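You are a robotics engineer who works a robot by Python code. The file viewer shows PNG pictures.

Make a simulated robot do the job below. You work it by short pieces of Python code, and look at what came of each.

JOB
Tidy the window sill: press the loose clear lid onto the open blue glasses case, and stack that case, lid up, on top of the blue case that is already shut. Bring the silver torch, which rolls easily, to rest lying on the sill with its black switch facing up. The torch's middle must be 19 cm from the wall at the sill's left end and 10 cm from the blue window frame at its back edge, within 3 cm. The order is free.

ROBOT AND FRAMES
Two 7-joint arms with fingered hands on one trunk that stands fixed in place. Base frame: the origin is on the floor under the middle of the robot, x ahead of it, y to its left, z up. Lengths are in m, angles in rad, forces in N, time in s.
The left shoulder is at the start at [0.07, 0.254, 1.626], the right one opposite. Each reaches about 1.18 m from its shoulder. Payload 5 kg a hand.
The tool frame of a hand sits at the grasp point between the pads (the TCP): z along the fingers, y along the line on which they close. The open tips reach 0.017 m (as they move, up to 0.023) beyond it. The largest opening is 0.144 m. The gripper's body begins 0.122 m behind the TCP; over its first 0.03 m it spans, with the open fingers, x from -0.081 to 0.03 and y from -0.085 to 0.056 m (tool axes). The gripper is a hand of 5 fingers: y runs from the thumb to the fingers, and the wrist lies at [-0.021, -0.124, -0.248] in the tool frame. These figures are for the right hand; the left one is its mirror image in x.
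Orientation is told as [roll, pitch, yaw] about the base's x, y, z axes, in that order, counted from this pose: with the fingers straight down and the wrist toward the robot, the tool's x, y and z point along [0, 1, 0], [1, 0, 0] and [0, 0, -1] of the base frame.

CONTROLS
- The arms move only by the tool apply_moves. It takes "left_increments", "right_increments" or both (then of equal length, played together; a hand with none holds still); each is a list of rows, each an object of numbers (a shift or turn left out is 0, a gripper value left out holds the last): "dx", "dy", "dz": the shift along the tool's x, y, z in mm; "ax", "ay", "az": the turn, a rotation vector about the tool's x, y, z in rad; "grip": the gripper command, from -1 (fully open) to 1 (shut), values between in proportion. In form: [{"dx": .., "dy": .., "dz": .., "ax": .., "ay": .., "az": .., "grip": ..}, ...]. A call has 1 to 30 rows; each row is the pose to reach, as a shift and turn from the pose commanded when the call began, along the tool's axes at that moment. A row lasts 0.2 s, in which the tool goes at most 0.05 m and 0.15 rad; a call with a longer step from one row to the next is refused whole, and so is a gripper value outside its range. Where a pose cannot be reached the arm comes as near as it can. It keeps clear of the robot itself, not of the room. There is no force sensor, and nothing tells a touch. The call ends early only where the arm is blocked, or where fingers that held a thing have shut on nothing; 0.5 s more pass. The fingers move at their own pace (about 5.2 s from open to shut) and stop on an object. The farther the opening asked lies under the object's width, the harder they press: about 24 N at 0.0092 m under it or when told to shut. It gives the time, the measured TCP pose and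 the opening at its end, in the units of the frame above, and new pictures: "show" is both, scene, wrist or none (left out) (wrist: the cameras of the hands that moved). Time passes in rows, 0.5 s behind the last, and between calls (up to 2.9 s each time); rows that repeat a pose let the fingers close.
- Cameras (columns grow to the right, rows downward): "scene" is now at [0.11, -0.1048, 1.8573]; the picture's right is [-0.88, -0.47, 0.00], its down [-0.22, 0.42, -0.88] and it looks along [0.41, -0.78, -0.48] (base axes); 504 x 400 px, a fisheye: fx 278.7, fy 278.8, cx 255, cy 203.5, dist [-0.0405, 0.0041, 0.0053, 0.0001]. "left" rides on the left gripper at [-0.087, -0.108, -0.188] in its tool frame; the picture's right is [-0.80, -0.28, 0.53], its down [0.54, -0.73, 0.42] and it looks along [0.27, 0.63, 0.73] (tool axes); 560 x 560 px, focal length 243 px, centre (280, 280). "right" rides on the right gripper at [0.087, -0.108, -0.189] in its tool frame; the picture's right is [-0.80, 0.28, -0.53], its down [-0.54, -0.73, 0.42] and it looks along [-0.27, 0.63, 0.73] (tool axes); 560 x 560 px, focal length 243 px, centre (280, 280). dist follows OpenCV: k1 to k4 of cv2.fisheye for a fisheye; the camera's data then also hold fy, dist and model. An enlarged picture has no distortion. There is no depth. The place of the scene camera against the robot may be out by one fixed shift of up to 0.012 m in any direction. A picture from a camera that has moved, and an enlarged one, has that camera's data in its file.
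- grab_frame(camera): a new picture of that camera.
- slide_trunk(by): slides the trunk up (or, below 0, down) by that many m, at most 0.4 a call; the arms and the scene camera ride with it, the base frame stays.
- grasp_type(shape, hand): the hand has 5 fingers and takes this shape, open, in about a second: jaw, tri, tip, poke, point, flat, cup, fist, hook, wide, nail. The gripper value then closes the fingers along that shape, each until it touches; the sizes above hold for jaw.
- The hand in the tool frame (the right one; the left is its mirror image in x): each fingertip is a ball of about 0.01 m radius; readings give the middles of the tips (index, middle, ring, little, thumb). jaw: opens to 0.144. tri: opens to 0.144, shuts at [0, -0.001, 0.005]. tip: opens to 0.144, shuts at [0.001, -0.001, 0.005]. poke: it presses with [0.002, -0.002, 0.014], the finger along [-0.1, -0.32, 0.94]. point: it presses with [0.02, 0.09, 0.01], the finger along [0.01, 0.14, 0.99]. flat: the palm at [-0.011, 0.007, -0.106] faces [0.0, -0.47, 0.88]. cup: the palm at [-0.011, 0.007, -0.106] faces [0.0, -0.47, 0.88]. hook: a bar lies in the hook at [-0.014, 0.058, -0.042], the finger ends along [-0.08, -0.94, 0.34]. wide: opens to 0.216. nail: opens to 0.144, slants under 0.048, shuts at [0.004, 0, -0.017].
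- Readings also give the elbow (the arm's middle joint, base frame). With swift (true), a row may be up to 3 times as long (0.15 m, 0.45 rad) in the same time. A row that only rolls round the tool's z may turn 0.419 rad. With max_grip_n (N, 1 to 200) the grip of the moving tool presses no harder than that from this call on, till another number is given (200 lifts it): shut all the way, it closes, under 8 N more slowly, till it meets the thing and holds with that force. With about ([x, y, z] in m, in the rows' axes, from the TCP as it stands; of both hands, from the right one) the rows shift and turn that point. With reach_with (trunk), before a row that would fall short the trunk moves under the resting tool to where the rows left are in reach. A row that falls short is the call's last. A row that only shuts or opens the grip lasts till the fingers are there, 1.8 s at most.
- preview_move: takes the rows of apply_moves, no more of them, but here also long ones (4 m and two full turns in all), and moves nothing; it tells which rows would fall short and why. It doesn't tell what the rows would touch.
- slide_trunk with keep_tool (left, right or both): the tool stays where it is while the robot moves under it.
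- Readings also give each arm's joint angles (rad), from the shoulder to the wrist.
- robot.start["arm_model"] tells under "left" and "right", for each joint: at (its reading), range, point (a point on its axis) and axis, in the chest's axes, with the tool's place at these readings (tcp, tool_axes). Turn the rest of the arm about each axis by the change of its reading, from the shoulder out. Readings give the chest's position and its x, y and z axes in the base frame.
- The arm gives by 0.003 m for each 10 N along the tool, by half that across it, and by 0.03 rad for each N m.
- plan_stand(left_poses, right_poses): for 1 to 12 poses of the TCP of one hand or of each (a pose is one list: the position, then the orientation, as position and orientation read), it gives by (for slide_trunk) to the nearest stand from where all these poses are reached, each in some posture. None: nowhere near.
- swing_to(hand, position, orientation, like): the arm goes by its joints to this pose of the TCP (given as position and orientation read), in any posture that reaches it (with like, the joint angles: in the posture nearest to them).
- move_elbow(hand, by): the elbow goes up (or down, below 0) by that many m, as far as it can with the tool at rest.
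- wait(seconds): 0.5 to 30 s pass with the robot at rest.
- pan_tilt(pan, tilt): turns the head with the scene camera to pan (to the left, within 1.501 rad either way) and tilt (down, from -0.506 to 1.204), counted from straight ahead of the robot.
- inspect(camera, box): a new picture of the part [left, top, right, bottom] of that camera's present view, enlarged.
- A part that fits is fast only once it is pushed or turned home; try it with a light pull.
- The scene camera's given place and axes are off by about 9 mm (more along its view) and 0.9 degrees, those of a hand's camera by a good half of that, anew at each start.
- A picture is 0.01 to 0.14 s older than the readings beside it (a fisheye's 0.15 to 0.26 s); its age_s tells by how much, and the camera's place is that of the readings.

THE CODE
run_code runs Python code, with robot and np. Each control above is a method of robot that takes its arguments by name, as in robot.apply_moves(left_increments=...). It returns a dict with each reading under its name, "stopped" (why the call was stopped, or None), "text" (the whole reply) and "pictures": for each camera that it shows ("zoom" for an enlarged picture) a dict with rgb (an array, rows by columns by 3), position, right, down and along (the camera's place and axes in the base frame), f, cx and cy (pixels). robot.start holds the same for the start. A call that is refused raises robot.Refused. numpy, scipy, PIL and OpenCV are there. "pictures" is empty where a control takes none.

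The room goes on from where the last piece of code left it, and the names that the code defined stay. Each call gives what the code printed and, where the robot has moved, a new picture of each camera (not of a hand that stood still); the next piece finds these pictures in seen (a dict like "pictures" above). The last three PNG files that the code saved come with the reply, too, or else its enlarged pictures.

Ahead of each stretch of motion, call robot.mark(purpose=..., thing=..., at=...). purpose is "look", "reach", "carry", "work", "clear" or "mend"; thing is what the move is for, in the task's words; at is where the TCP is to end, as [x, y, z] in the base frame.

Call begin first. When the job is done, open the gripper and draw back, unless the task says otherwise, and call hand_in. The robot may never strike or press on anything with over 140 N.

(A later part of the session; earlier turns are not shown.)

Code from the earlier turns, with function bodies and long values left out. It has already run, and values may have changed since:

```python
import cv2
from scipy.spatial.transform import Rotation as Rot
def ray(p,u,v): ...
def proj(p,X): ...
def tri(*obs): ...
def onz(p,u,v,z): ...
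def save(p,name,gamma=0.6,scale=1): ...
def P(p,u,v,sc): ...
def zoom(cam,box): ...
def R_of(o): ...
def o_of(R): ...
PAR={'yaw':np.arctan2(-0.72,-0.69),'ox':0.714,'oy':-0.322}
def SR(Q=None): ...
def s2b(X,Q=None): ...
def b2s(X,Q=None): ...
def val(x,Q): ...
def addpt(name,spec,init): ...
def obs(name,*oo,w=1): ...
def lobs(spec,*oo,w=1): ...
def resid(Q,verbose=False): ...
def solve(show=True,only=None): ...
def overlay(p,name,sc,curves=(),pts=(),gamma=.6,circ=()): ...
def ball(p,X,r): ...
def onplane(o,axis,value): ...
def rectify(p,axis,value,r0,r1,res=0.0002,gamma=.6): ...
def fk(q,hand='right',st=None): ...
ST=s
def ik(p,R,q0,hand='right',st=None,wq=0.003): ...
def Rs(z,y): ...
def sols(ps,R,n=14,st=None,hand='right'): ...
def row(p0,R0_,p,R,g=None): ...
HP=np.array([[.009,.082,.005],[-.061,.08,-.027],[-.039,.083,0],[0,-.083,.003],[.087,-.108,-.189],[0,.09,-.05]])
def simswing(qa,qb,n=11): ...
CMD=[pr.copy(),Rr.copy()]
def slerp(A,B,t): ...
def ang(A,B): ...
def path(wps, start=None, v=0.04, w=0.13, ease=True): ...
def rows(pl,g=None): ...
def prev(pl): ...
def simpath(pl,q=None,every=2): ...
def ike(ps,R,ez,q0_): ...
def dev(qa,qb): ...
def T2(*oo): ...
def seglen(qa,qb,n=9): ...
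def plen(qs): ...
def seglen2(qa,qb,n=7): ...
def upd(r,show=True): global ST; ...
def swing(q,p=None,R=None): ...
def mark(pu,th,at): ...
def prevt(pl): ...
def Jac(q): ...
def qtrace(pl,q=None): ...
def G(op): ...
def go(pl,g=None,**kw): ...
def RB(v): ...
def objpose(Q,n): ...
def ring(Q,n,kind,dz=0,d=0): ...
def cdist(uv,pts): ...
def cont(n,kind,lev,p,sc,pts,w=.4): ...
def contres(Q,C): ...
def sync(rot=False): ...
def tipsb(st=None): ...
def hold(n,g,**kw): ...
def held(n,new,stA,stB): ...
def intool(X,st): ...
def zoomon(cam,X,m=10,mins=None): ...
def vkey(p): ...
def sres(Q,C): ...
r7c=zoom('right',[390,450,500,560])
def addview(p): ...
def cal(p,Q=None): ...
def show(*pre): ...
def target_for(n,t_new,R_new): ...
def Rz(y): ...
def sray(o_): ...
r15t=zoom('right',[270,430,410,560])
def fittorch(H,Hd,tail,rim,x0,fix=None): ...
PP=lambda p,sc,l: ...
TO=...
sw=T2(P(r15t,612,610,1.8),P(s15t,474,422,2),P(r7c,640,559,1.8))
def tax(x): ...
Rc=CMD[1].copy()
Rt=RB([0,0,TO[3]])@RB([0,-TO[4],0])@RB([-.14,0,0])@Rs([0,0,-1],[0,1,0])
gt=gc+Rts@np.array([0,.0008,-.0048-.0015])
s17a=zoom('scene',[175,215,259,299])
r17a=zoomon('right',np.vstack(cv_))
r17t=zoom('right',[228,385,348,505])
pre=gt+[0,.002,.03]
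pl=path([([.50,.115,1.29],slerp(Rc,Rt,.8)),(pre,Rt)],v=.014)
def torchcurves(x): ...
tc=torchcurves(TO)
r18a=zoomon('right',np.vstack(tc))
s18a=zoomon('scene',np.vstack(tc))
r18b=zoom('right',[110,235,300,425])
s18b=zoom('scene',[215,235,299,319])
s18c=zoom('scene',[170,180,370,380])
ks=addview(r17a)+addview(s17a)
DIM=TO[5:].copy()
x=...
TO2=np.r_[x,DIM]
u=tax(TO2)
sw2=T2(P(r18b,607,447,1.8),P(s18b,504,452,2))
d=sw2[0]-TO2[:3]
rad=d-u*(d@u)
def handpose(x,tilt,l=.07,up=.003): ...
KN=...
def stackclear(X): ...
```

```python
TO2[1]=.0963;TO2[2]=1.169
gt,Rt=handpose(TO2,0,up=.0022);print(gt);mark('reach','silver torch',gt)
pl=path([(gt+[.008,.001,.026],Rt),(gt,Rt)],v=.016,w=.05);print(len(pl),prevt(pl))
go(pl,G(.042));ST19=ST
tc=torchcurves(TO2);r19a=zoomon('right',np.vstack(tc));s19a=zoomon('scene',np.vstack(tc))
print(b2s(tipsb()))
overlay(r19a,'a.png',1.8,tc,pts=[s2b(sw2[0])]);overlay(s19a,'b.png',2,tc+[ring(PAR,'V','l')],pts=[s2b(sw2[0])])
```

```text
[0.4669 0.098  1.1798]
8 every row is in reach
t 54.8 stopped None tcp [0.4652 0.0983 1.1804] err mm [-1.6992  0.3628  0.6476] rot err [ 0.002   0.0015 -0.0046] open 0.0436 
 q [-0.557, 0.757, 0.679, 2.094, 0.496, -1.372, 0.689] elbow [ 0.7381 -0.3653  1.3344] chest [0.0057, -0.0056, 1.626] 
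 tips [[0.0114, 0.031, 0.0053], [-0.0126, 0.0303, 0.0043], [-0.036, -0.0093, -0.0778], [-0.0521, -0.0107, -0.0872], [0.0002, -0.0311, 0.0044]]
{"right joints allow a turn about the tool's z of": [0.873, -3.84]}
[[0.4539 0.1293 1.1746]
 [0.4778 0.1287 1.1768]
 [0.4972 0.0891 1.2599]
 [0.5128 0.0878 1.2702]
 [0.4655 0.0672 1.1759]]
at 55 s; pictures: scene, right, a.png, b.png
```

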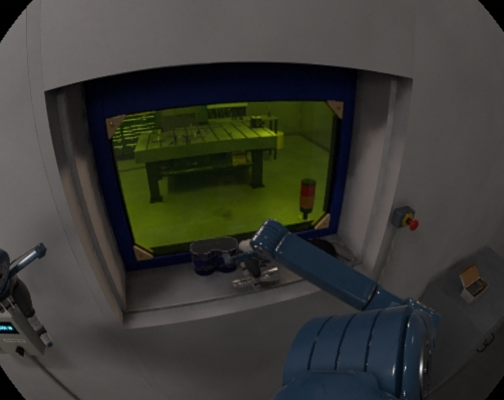

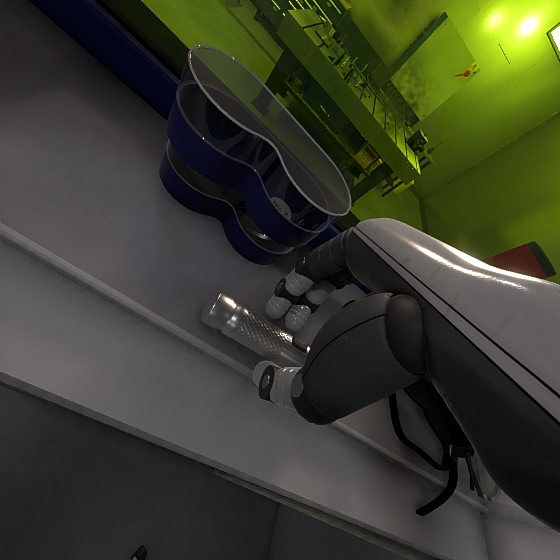

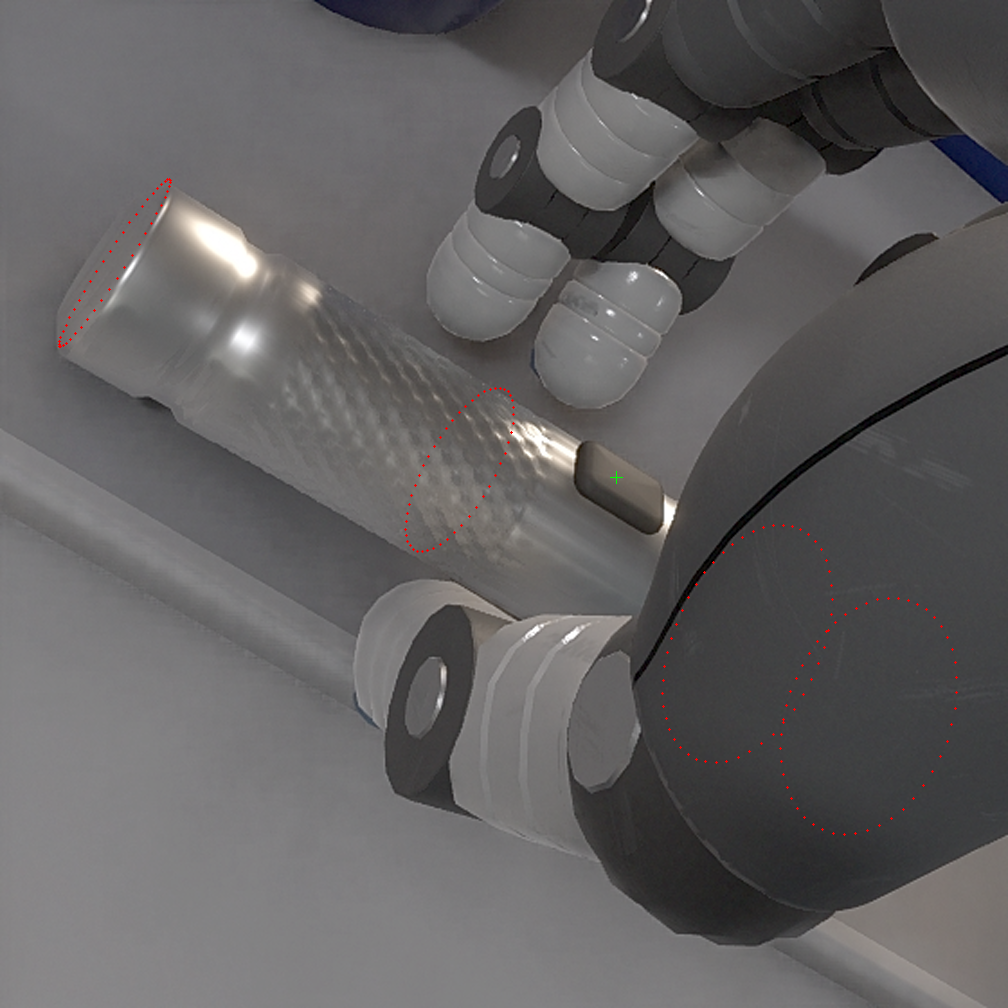

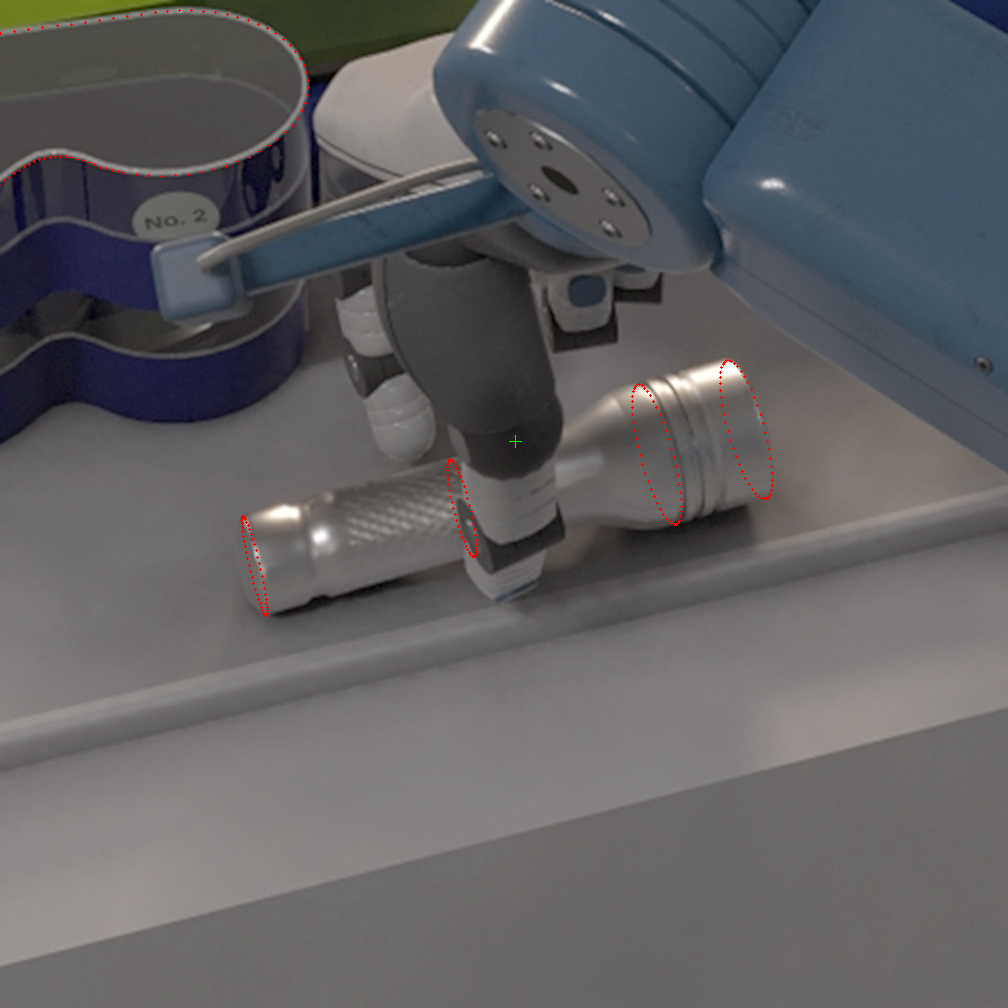

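```python
hold(1,1.0,max_grip_n=20);ST20=ST
r20a=zoomon('right',np.vstack(tc));s20a=zoomon('scene',np.vstack(tc))
print(b2s(tipsb()))
overlay(r20a,'a.png',1.8,tc,pts=[s2b(sw2[0])]);overlay(s20a,'b.png',2,tc+[ring(PAR,'V','l')],pts=[s2b(sw2[0])])
```

```text
t 56.5 stopped None tcp [0.4661 0.0988 1.1812] err mm [-0.7802  0.8583  1.4476] rot err [ 0.002   0.0025 -0.0046] open 0.0236 
 q [-0.557, 0.756, 0.681, 2.096, 0.497, -1.372, 0.688] elbow [ 0.7387 -0.3641  1.3354] chest [0.0057, -0.0052, 1.6259] 
 tips [[0.0122, 0.0201, 0.0066], [-0.0127, 0.02, 0.0049], [-0.0353, -0.0099, -0.0863], [-0.0514, -0.0096, -0.0945], [-0.0003, -0.0249, 0.0035]]
{"right joints allow a turn about the tool's z of": [0.873, -3.84]}
[[0.4541 0.1188 1.174 ]
 [0.4789 0.1189 1.177 ]
 [0.4971 0.089  1.2692]
 [0.5127 0.0894 1.2782]
 [0.4668 0.0739 1.1777]]
at 57 s; pictures: scene, right, a.png, b.png
```

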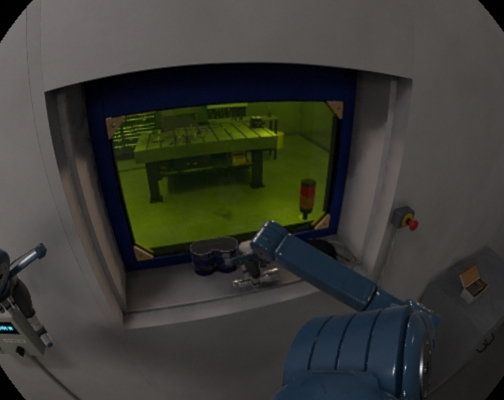

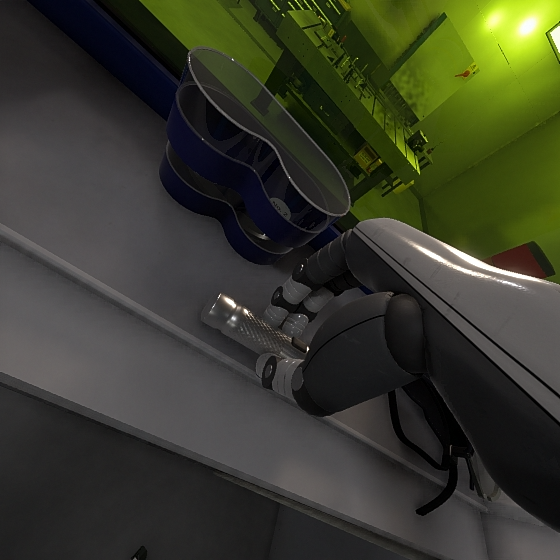

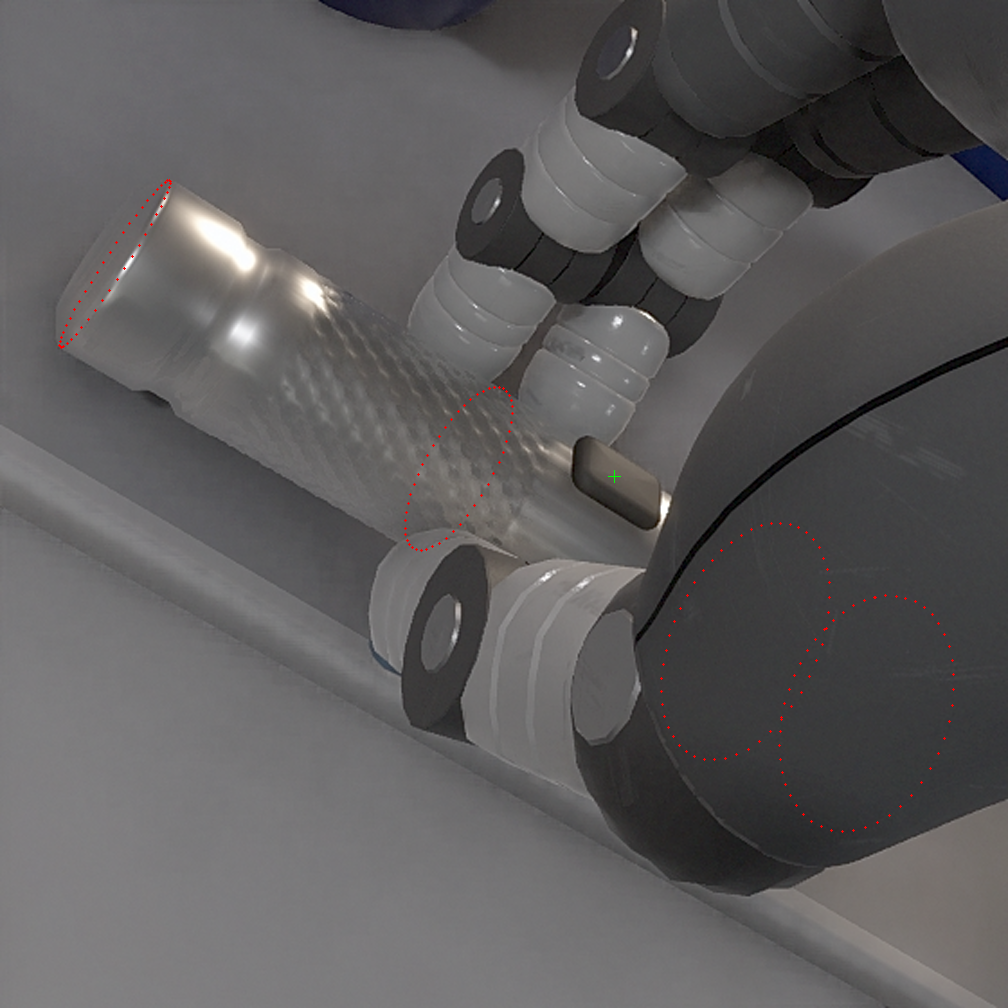

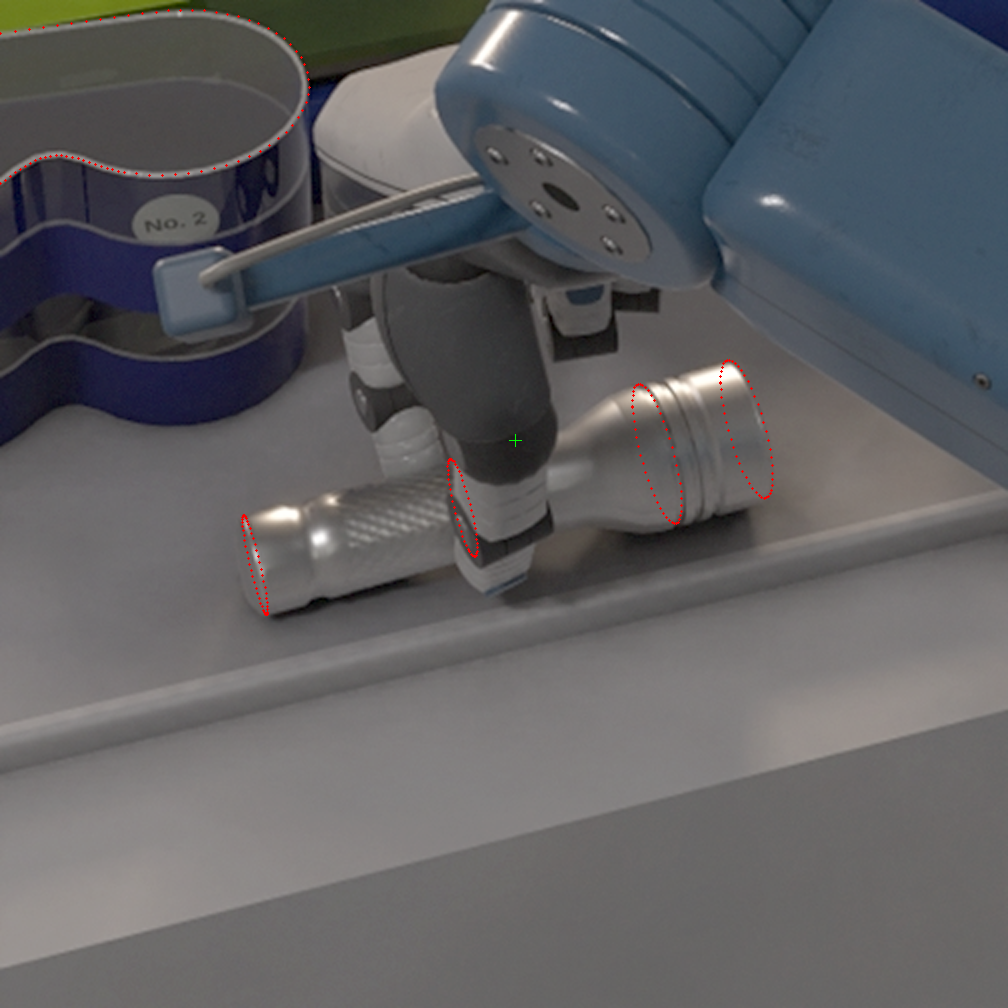

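```python
TO2[1]=.0968
def tframe(x): return Rot.from_euler('ZY',[x[3],-x[4]]).as_matrix()
Tg=TO2.copy();Tg[3]=-.07;Tg[4]=.0535;mid=np.array([.193,.168,1.169+.0801*.0535]);Tg[:3]=mid-tax(Tg)*Tg[7]/2
Dm=tframe(Tg)@Rot.from_euler('x',.28).as_matrix()@tframe(TO2).T;S_=SR()[0]
pg=Tg[:3]+Dm@(b2s(CMD[0])-TO2[:3]);Rg=S_@Dm@S_.T@CMD[1];print(pg)
tpts=(np.vstack(torchcurves(TO2))-CMD[0])@CMD[1];p=b2s(CMD[0])
pl=path([(p+[-.002,-.008,.028],slerp(CMD[1],Rg,.5)),([.40,.078,1.215],Rg),([.26,.082,1.215],Rg),([.186,.125,1.208],Rg),(pg+[0,0,.009],Rg)],v=.028,w=.07);print(len(pl),prevt(pl))
for p_,R in pl: print(b2s(p_),'hand',stackclear(b2s(p_+KN@R.T)).min().round(3),'torch',stackclear(b2s(p_+tpts@R.T)).min().round(3),'zmin',b2s(p_+tpts@R.T)[:,2].min().round(4))
print(b2s(s2b(pg)+np.array(ST['right_fingertips'])@Rg.T),b2s(s2b(pg)+Rg@HP[4]))
```

```text
[0.1824 0.1671 1.1795]
17 every row is in reach
[0.4668 0.0967 1.1866] hand 0.015 torch 0.049 zmin 1.1609
[0.4663 0.0938 1.1987] hand 0.019 torch 0.051 zmin 1.1729
[0.4649 0.0899 1.2079] hand 0.024 torch 0.053 zmin 1.1821
[0.4451 0.0837 1.2123] hand 0.024 torch 0.06 zmin 1.1867
[0.4192 0.0794 1.2144] hand 0.019 torch 0.066 zmin 1.1889
[0.3929 0.078  1.215 ] hand 0.019 torch 0.066 zmin 1.1896
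[0.3665 0.0782 1.215 ] hand 0.021 torch 0.067 zmin 1.1896
[0.3401 0.0787 1.215 ] hand 0.028 torch 0.063 zmin 1.1896
[0.3137 0.0794 1.215 ] hand 0.023 torch 0.064 zmin 1.1896
[0.2873 0.0805 1.215 ] hand 0.024 torch 0.065 zmin 1.1896
[0.261  0.0819 1.215 ] hand 0.03 torch 0.065 zmin 1.1896
[0.2353 0.0876 1.2144] hand 0.039 torch 0.061 zmin 1.189
[0.2115 0.0988 1.2128] hand 0.051 torch 0.051 zmin 1.1874
[0.1911 0.1151 1.21  ] hand 0.06 torch 0.041 zmin 1.1846
[0.184  0.1389 1.2029] hand 0.045 torch 0.024 zmin 1.1775
[0.1826 0.1577 1.1934] hand 0.034 torch 0.012 zmin 1.168
[0.1824 0.1671 1.1885] hand 0.029 torch 0.007 zmin 1.1631
[[0.1718 0.189  1.1781]
 [0.1965 0.1867 1.181 ]
 [0.211  0.1316 1.2615]
 [0.2265 0.1286 1.2703]
 [0.1817 0.1441 1.1693]] [0.0768 0.0181 1.3265]
at 57 s; pictures: scene
```

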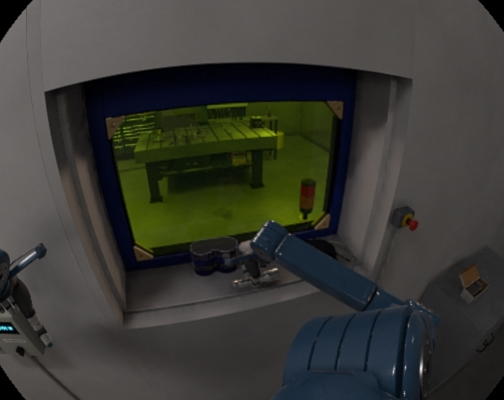

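```python
mark('carry','silver torch',pg)
go(pl,1.0);ST21=ST
Th=Tg.copy();Th[2]+=.009;tc=torchcurves(Th)
r21a=zoomon('right',np.vstack(tc));s21a=zoomon('scene',np.vstack(tc))
swp=s2b(Th[:3]+tax(Th)*.086+[-.001,0,.0175])
overlay(r21a,'a.png',1.8,tc,pts=[swp]);overlay(s21a,'b.png',2,tc+[ring(PAR,'V','l'),ring(PAR,'U','c',-.055)],pts=[swp])
```

```text
t 60.6 stopped None tcp [0.1827 0.1677 1.189 ] err mm [0.2484 0.6183 0.4547] rot err [-0.0037 -0.0014  0.0011] open 0.0227 
 q [0.127, 0.621, -0.035, 1.953, -0.14, -1.518, 0.937] elbow [ 0.524  -0.2482  1.252 ] chest [0.0081, -0.0043, 1.6261] 
 tips [[0.0122, 0.0201, 0.0066], [-0.012, 0.0191, 0.0064], [-0.0363, -0.006, -0.0936], [-0.0532, -0.0081, -0.0999], [-0.0003, -0.0249, 0.0035]]
{"right joints allow a turn about the tool's z of": [3.316, -4.363]}
at 61 s; pictures: scene, right, a.png, b.png
```

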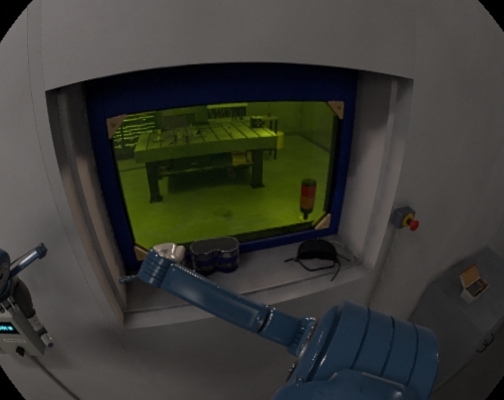

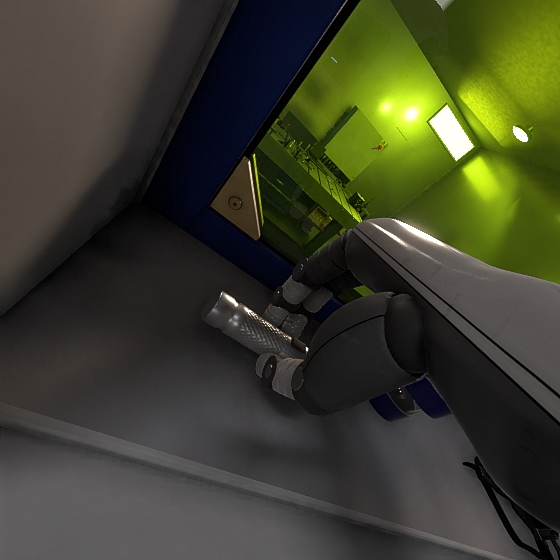

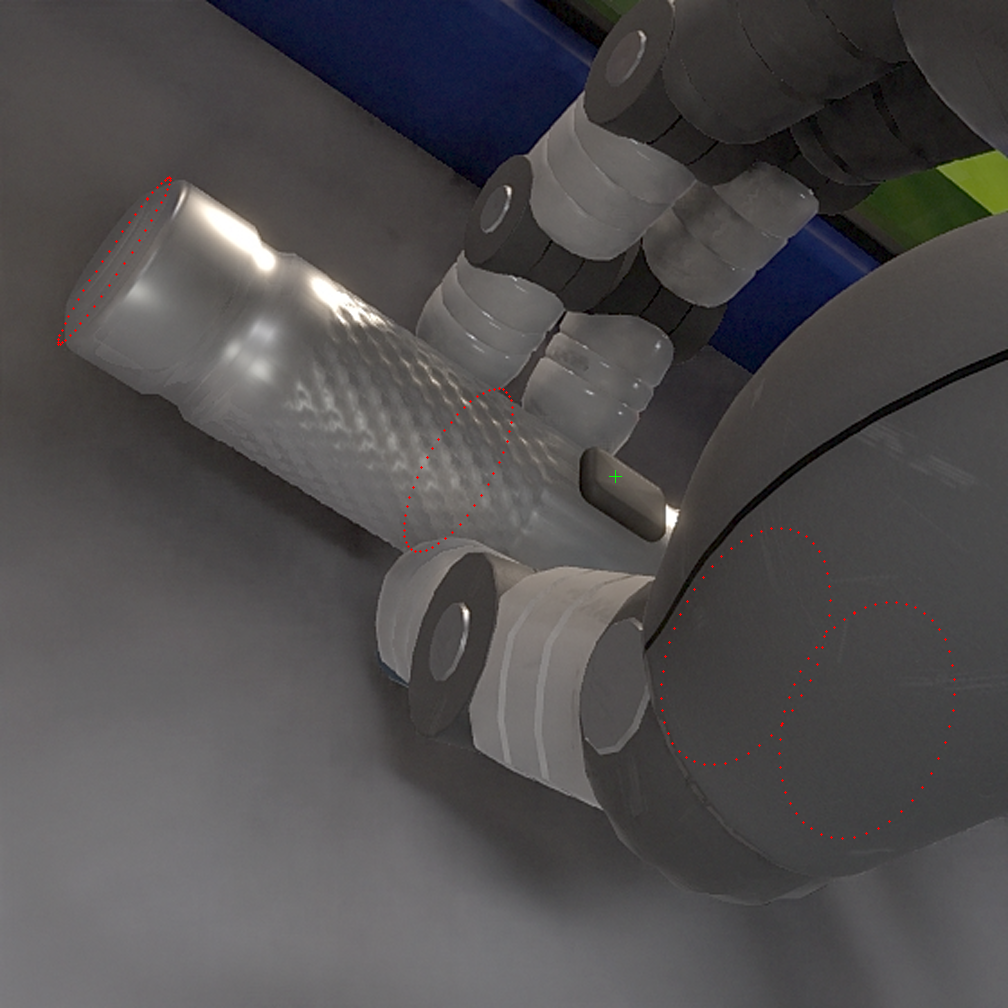

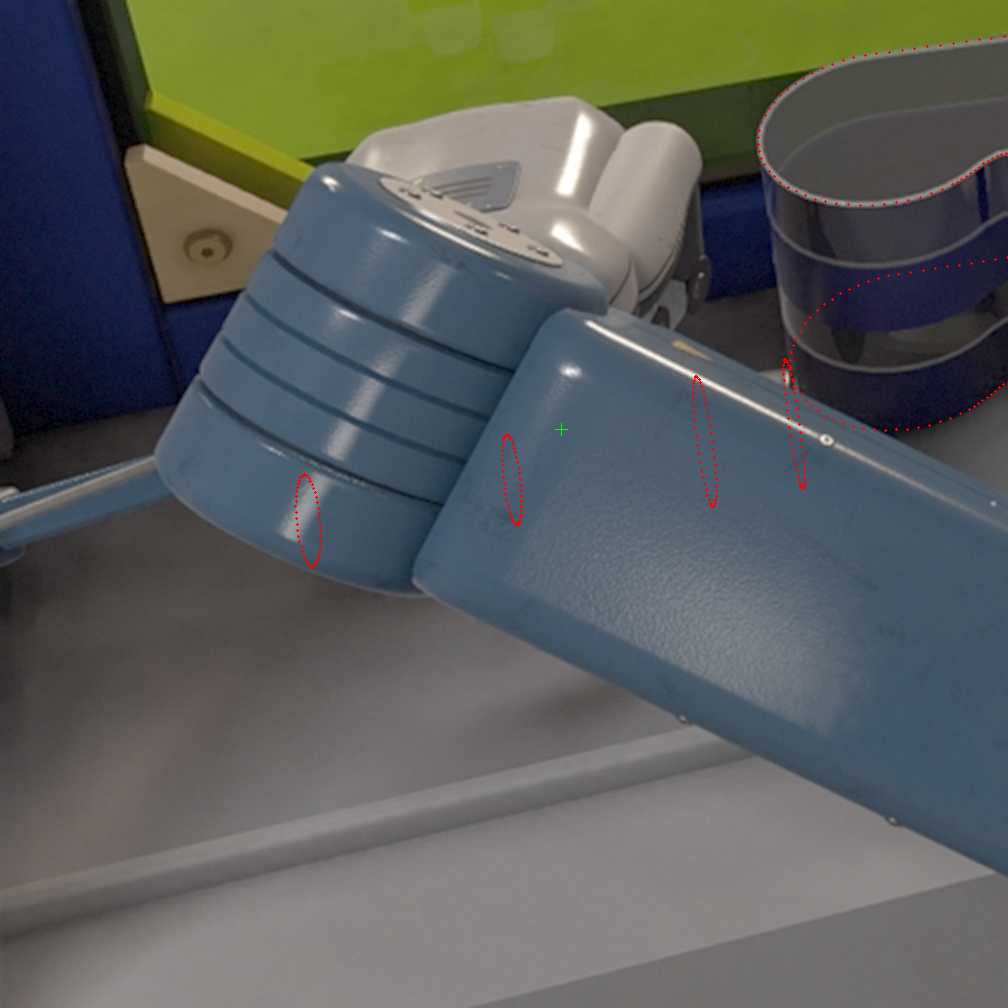

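```python
mark('carry','silver torch',pg+[0,0,.0006])
go([(s2b(pg+[0,0,d]),Rg) for d in (.0065,.0035,.0016,.0006)],1.0)
box_t=[190,270,340,420];r22a=zoom('right',box_t)
mark('clear','silver torch',pg+[0,-.02,.07])
hold(3,[G(.026),G(.032),G(.042)]);ST23=ST
r23a=zoom('right',box_t);tc=torchcurves(Tg);swp=s2b(Tg[:3]+tax(Tg)*.086+[-.001,0,.0175])
overlay(r22a,'a.png',1.8,tc,pts=[swp]);overlay(r23a,'b.png',1.8,tc,pts=[swp]);print(b2s(tipsb()))
```

```text
t 61.5 stopped None tcp [0.1833 0.1682 1.1829] err mm [0.8846 1.1135 2.7547] rot err [-0.0028 -0.0033  0.0005] open 0.0232 
 q [0.122, 0.616, -0.038, 1.941, -0.148, -1.503, 0.942] elbow [ 0.5272 -0.2502  1.2484] chest [0.0078, -0.0042, 1.6262] 
 tips [[0.0125, 0.0189, 0.005], [-0.012, 0.0195, 0.0051], [-0.0363, -0.006, -0.0936], [-0.0532, -0.0081, -0.0999], [-0.0003, -0.0249, 0.0035]]
{"right joints allow a turn about the tool's z of": [3.142, -4.363]}
t 63.4 stopped None tcp [0.1833 0.1689 1.1827] err mm [0.8842 1.8206 2.5547] rot err [-0.0037 -0.0014  0.0011] open 0.0454 
 q [0.124, 0.616, -0.037, 1.937, -0.145, -1.503, 0.941] elbow [ 0.5272 -0.2502  1.2484] chest [0.0076, -0.0042, 1.6262] 
 tips [[0.0127, 0.0316, 0.0058], [-0.012, 0.0307, 0.0059], [-0.0357, -0.0094, -0.0804], [-0.0526, -0.0102, -0.0901], [-0.0004, -0.0344, 0.0033]]
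{"right joints allow a turn about the tool's z of": [3.142, -4.363]}
[[0.1727 0.2017 1.185 ]
 [0.1973 0.1992 1.1861]
 [0.2127 0.1358 1.2593]
 [0.2288 0.1313 1.2694]
 [0.1822 0.1367 1.1702]]
at 63 s; pictures: scene, right, a.png, b.png
```

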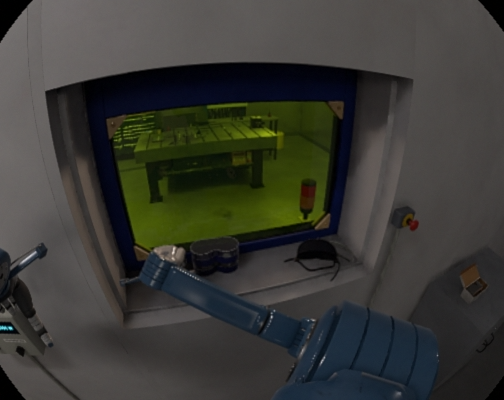

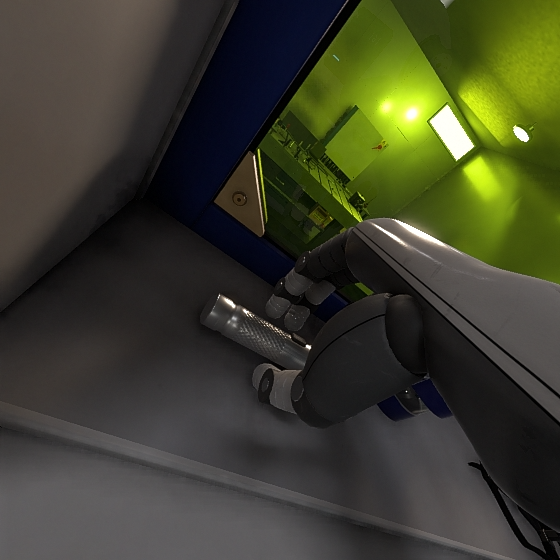

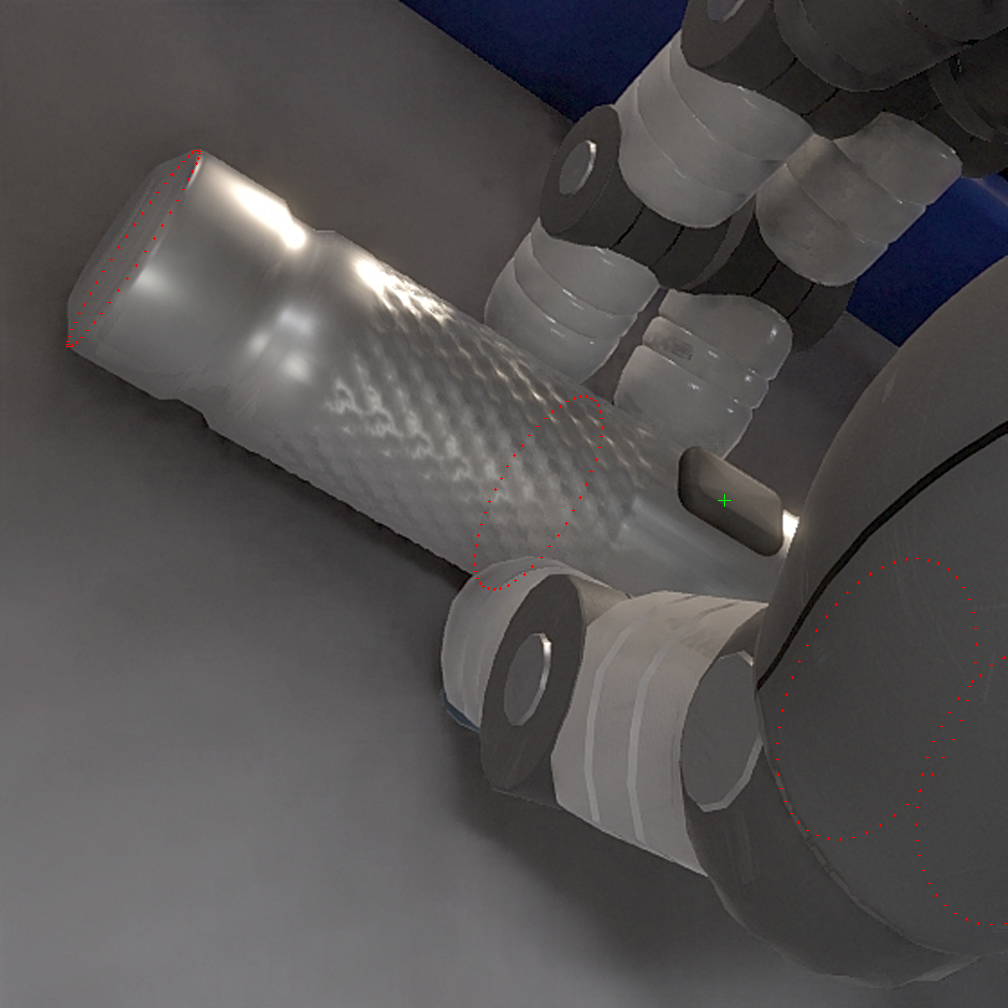

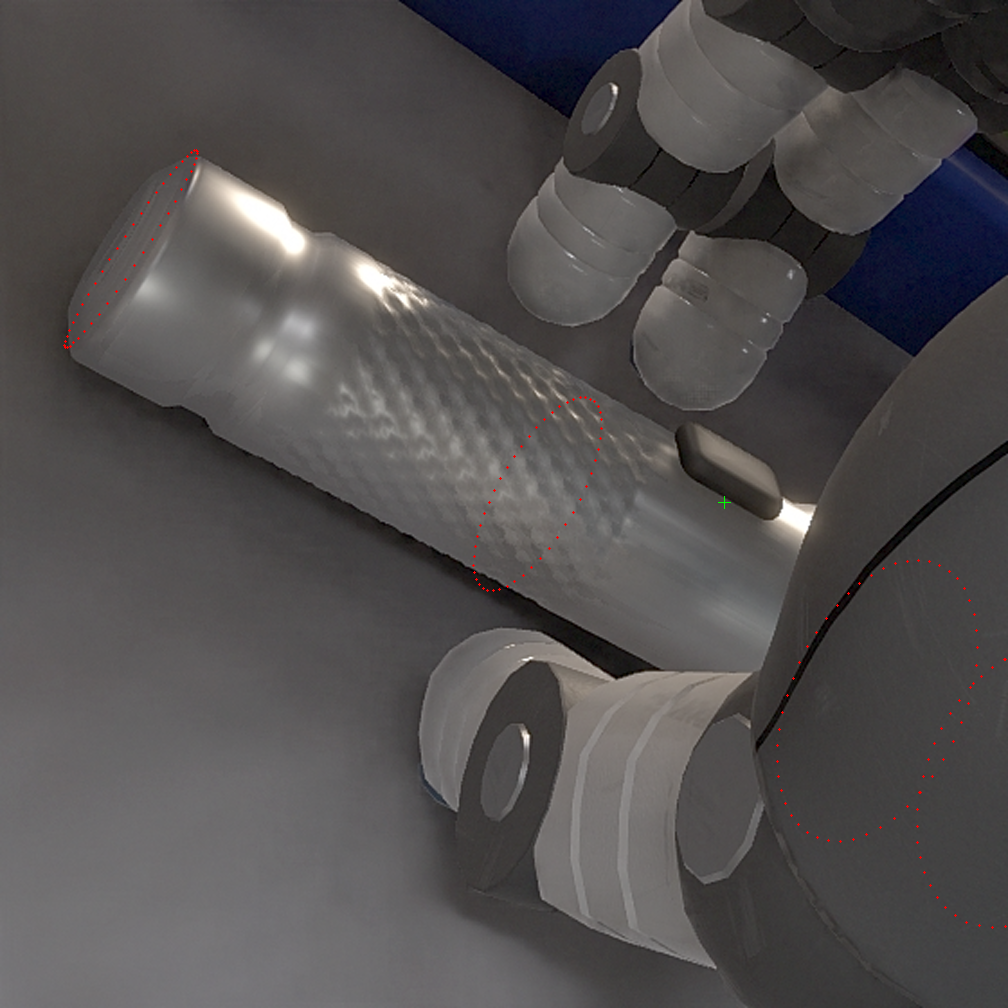

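```python
def swangle(p,sc,top,bot,swc,x,Rs_=(.0165,.0175,.0185)):
    u=tax(x);e=np.cross([0,0,1],u);e/=np.linalg.norm(e);g=np.cross(u,e)
    def an(o):
        c,d=sray(P(p,*o,sc));return np.arctan2(d@e,-d@g)
    t=np.mean([an(o) for o in top]);b=np.mean([an(o) for o in bot]);m=(t+b)/2;D=x[5]/np.sin((t-b)/2);s_=an(swc)
    return [round(float(np.degrees(np.arcsin(np.clip(D*np.sin(s_-m)/R,-1,1))-s_)),1) for R in Rs_],'view',round(float(np.degrees(m)),1)
print('start r15t',swangle(r15t,1.8,[(590,523)],[(590,760)],(612,610),TO))
print('start r7c',swangle(r7c,1.8,[(560,465)],[(570,722)],(640,559),TO))
print('start r17t',swangle(r17t,1.8,[(560,370)],[(540,580)],(582,437),TO))
print('slid r18b',swangle(r18b,1.8,[(560,382)],[(580,592)],(607,447),TO2))
print('r19a',swangle(r19a,1.8,[(560,425)],[(490,598)],(621,486),TO2))
print('held',swangle(r22a,1.8,[(660,436)],[(460,566)],(733,500),Tg))
print('released',swangle(r23a,1.8,[(660,425)],[(610,641)],(730,470),Tg))
r23b=zoom('right',box_t);print(np.abs(cv2.GaussianBlur(r23b['rgb'].astype(float)-r23a['rgb'],(0,0),2)).max())
r23c=zoom('right',[245,295,339,389]);save(r23c,'a.png',.6,1.8)
```

```text
start r15t ([17.9, 17.0, 16.3], 'view', -4.1)
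start r7c ([18.4, 16.8, 15.3], 'view', 7.4)
start r17t ([18.0, 16.5, 15.3], 'view', 4.3)
slid r18b ([16.3, 14.1, 12.2], 'view', 16.0)
r19a ([14.5, 11.3, 8.6], 'view', 27.3)
held ([3.9, 0.1, -3.1], 'view', 43.1)
released ([16.8, 10.8, 6.1], 'view', 43.3)
2.7948102501775383
at 63 s; pictures: a.png
```

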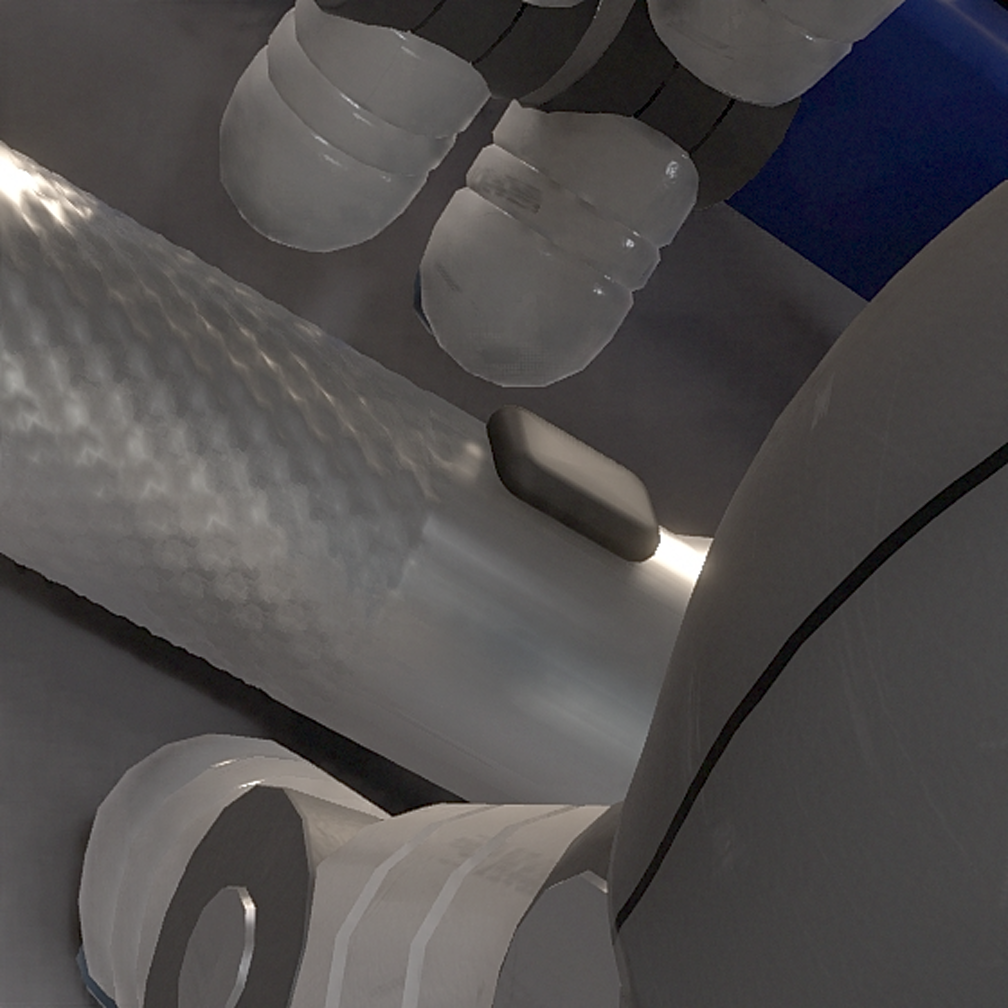

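```python
p=b2s(CMD[0]);zt_=S_.T@Rg[:,2];end=[.19,.125,1.32]
mark('clear','silver torch',end)
pl=path([(p+[0,-.004,.035],Rg),(end,Rs([0,0,-1],[0,1,0]))],v=.022,w=.08);print(len(pl),prevt(pl))
go(pl,[G(.05)]*2+[G(.09)]*(len(pl)-2));ST24=ST
r24a=zoomon('right',np.vstack(tc));s24a=zoomon('scene',np.vstack(tc))
save(r24a,'a.png',.6,1.8);save(s24a,'b.png',.6,2)
```

```text
9 every row is in reach
t 65.7 stopped None tcp [0.1918 0.1268 1.3198] err mm [ 1.763   1.8416 -0.2   ] rot err [ 0.     -0.001   0.0019] open 0.0892 
 q [0.332, 0.66, 0.115, 2.056, 0.241, -1.922, 0.74] elbow [ 0.4899 -0.1878  1.2902] chest [0.008, -0.0044, 1.6256] 
 tips [[0.012, 0.0556, 0.0059], [-0.0122, 0.0541, 0.0066], [-0.0362, -0.0094, -0.0795], [-0.0518, -0.0123, -0.0882], [0.0, -0.0557, 0.0045]]
{"right joints allow a turn about the tool's z of": [0.175, -4.189]}
at 66 s; pictures: scene, right, a.png, b.png
```

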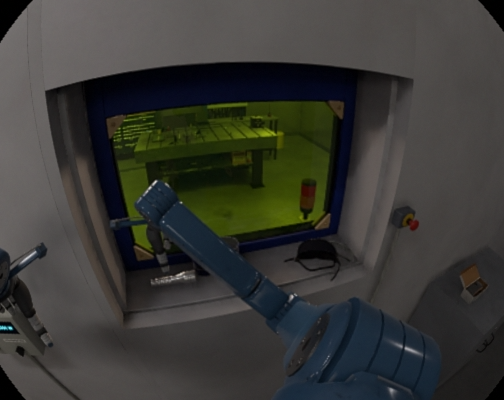

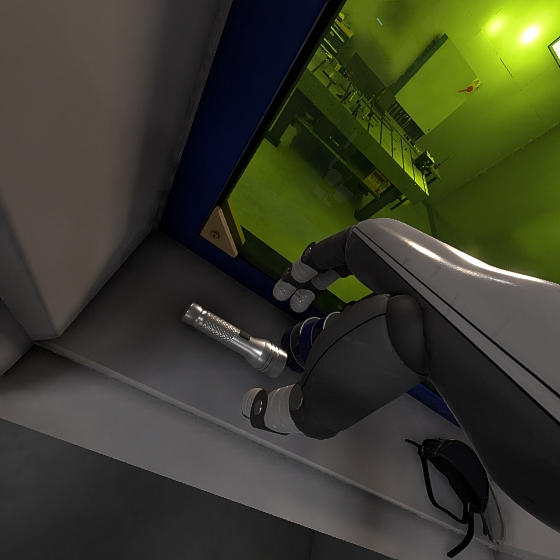

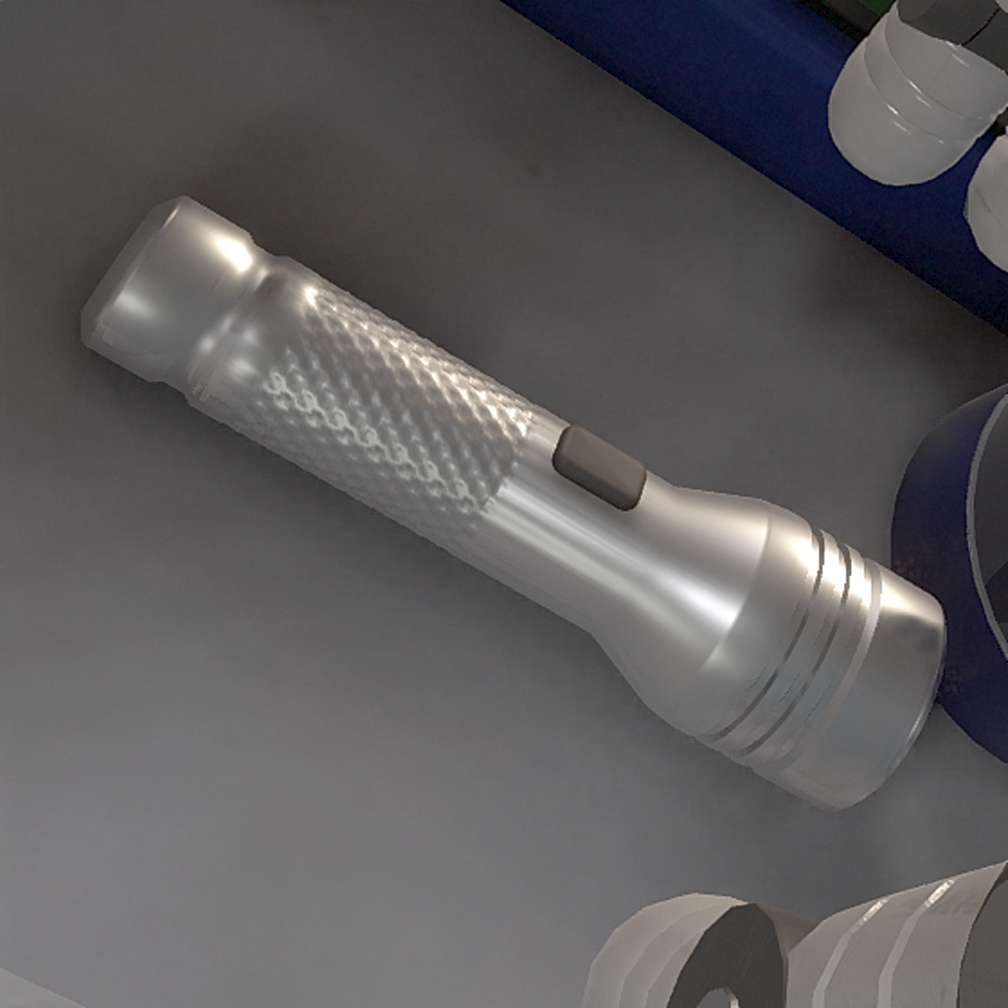

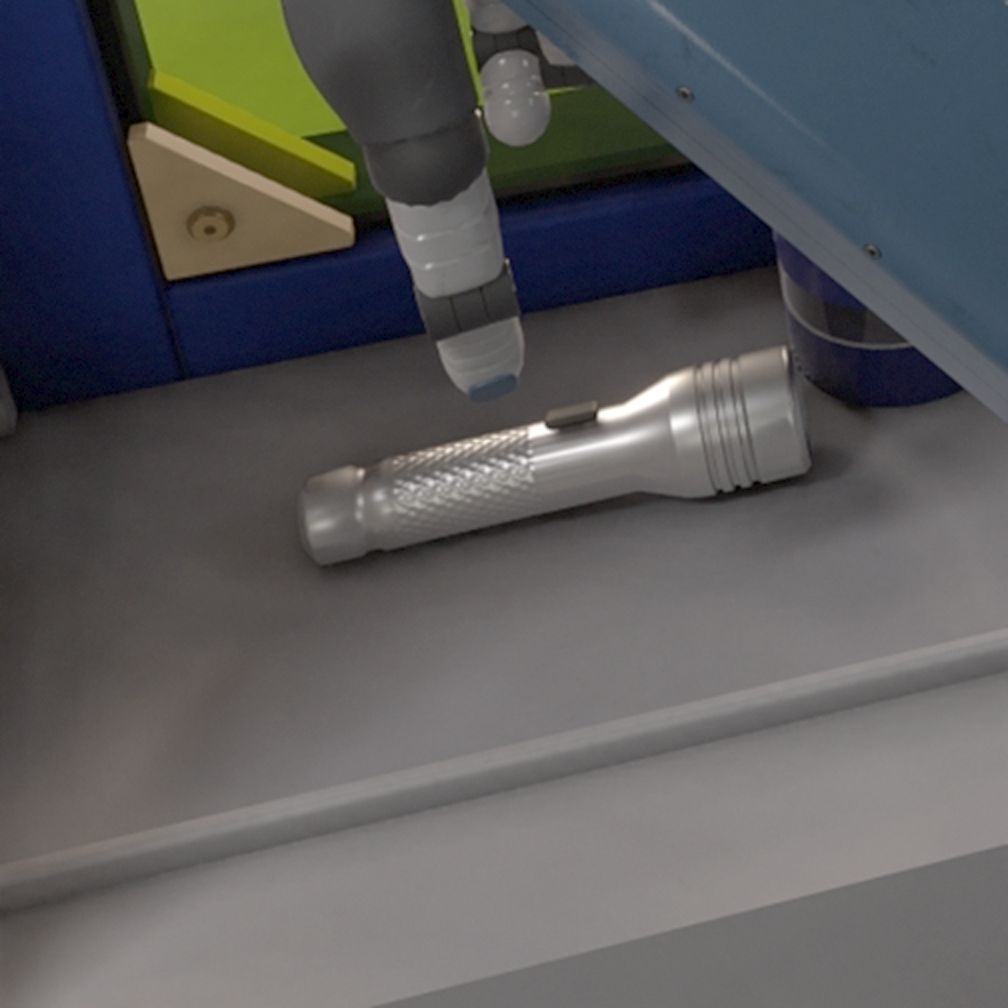

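```python
x=fittorch(PP(r24a,1.8,[(310,271),(550,412),(220,420),(570,621)])+PP(s24a,2,[(400,456),(520,427),(410,546),(620,496)]),
 PP(r24a,1.8,[(810,524),(920,589),(705,742),(805,800)])+PP(s24a,2,[(690,367),(775,348),(700,498),(795,477)]),
 [P(s24a,310,523,2)],[P(r24a,946,645,1.8),P(s24a,811,455,2)],Tg[:5],DIM)
TF=np.r_[x,DIM];m=TF[:3]+tax(TF)*TF[7]/2;print('middle',m,'from wall',m[0]-.008,'from frame',PAR['bf']-m[1])
print('final',swangle(r24a,1.8,[(550,412)],[(570,621)],(599,467),TF))
```

```text
[ 0.1144  0.1715  1.1688 -0.0226  0.0537] rms mm 0.3782502623540958
middle [0.1944 0.1697 1.1731] from wall 0.18637711175708996 from frame 0.10240726298313729
final ([16.1, 13.2, 10.8], 'view', 23.7)
at 66 s; pictures: none, as the robot has not moved
```

```python
end=[.20,-.03,1.36];Re=RB([.6,0,0])@Rs([0,0,-1],[0,1,0])
pl=path([(end,Re)],v=.035,w=.11);t=prevt(pl);print(len(pl),t);simpath(pl)
if t.startswith('every'):
    mark('clear','silver torch',end);go(pl,-1.0)
    s25=zoom('scene',[135,205,255,325]);s25b=zoom('scene',[295,195,395,295])
    overlay(s25,'a.png',2,torchcurves(TF)+[ring(PAR,'V','l')]);save(s25b,'b.png',.6,2)
    r25=zoomon('right',np.vstack(torchcurves(TF)+[ring(PAR,'V','l')]));overlay(r25,'c.png',1.8,torchcurves(TF)+[ring(PAR,'V','l')])
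```

```text
8 right hand would fall short: row 6, 7, 8 (row 6: joint 4 at its end (1 is at the shoulder); short by 0.006 m and 0.017 rad; the last pose is in reach with the trunk moved by 0.1 m; with reach_with the robot looks for a place from which the rows are in reach)
0 [0.191 0.115 1.322] [ 0.31  0.66  0.11  2.08  0.21 -1.9   0.75] e0.000 elb [ 0.49 -0.19  1.29] maxb 0.203 minz 1.316
2 [0.193 0.072 1.334] [ 0.19  0.66  0.08  2.28  0.07 -1.87  0.82] e0.000 elb [ 0.52 -0.22  1.27] maxb 0.153 minz 1.314
4 [0.197 0.023 1.346] [ 0.07  0.67  0.    2.46 -0.14 -1.84  0.9 ] e0.000 elb [ 0.55 -0.25  1.26] maxb 0.101 minz 1.312
6 [ 0.199 -0.02   1.358] [ 0.02  0.63 -0.14  2.51 -0.45 -1.81  0.92] e0.024 elb [ 0.55 -0.28  1.25] maxb 0.052 minz 1.311
7 [ 0.2  -0.03  1.36] [ 0.01  0.6  -0.18  2.51 -0.54 -1.79  0.92] e0.032 elb [ 0.55 -0.29  1.24] maxb 0.041 minz 1.311
at 66 s; pictures: scene
```

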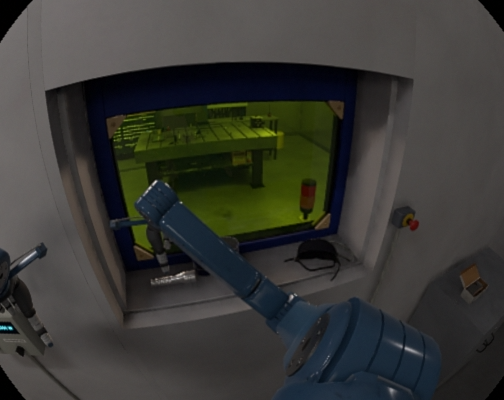

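```python
end=[.20,.01,1.335];Re=RB([.2,0,0])@Rs([0,0,-1],[0,1,0])
pl=path([(end,Re)],v=.025,w=.11);t=prevt(pl);print(len(pl),t)
if t.startswith('every'):
    mark('clear','silver torch',end);go(pl,-1.0)
    s25=zoom('scene',[135,205,255,325]);s25b=zoom('scene',[295,195,395,295])
    overlay(s25,'a.png',2,torchcurves(TF)+[ring(PAR,'V','l')]);save(s25b,'b.png',.6,2)
    r25=zoomon('right',np.vstack(torchcurves(TF)+[ring(PAR,'V','l')]));overlay(r25,'c.png',1.8,torchcurves(TF)+[ring(PAR,'V','l')])
```

```text
7 every row is in reach
t 67.5 stopped None tcp [0.1992 0.0109 1.3354] err mm [-0.8286  0.8795  0.4   ] rot err [ 0.005   0.0049 -0.0011] open 0.1398 
 q [0.136, 0.651, 0.058, 2.438, 0.042, -1.984, 0.871] elbow [ 0.5347 -0.2385  1.2632] chest [0.0075, -0.0031, 1.6238] 
 tips [[0.0119, 0.0814, 0.0049], [-0.0114, 0.0823, 0.0056], [-0.0362, -0.0094, -0.0795], [-0.0518, -0.0123, -0.0882], [-0.0004, -0.0824, 0.0035]]
{"right joints allow a turn about the tool's z of": [0.0, -4.712]}
at 68 s; pictures: scene, right, a.png, b.png, c.png
```

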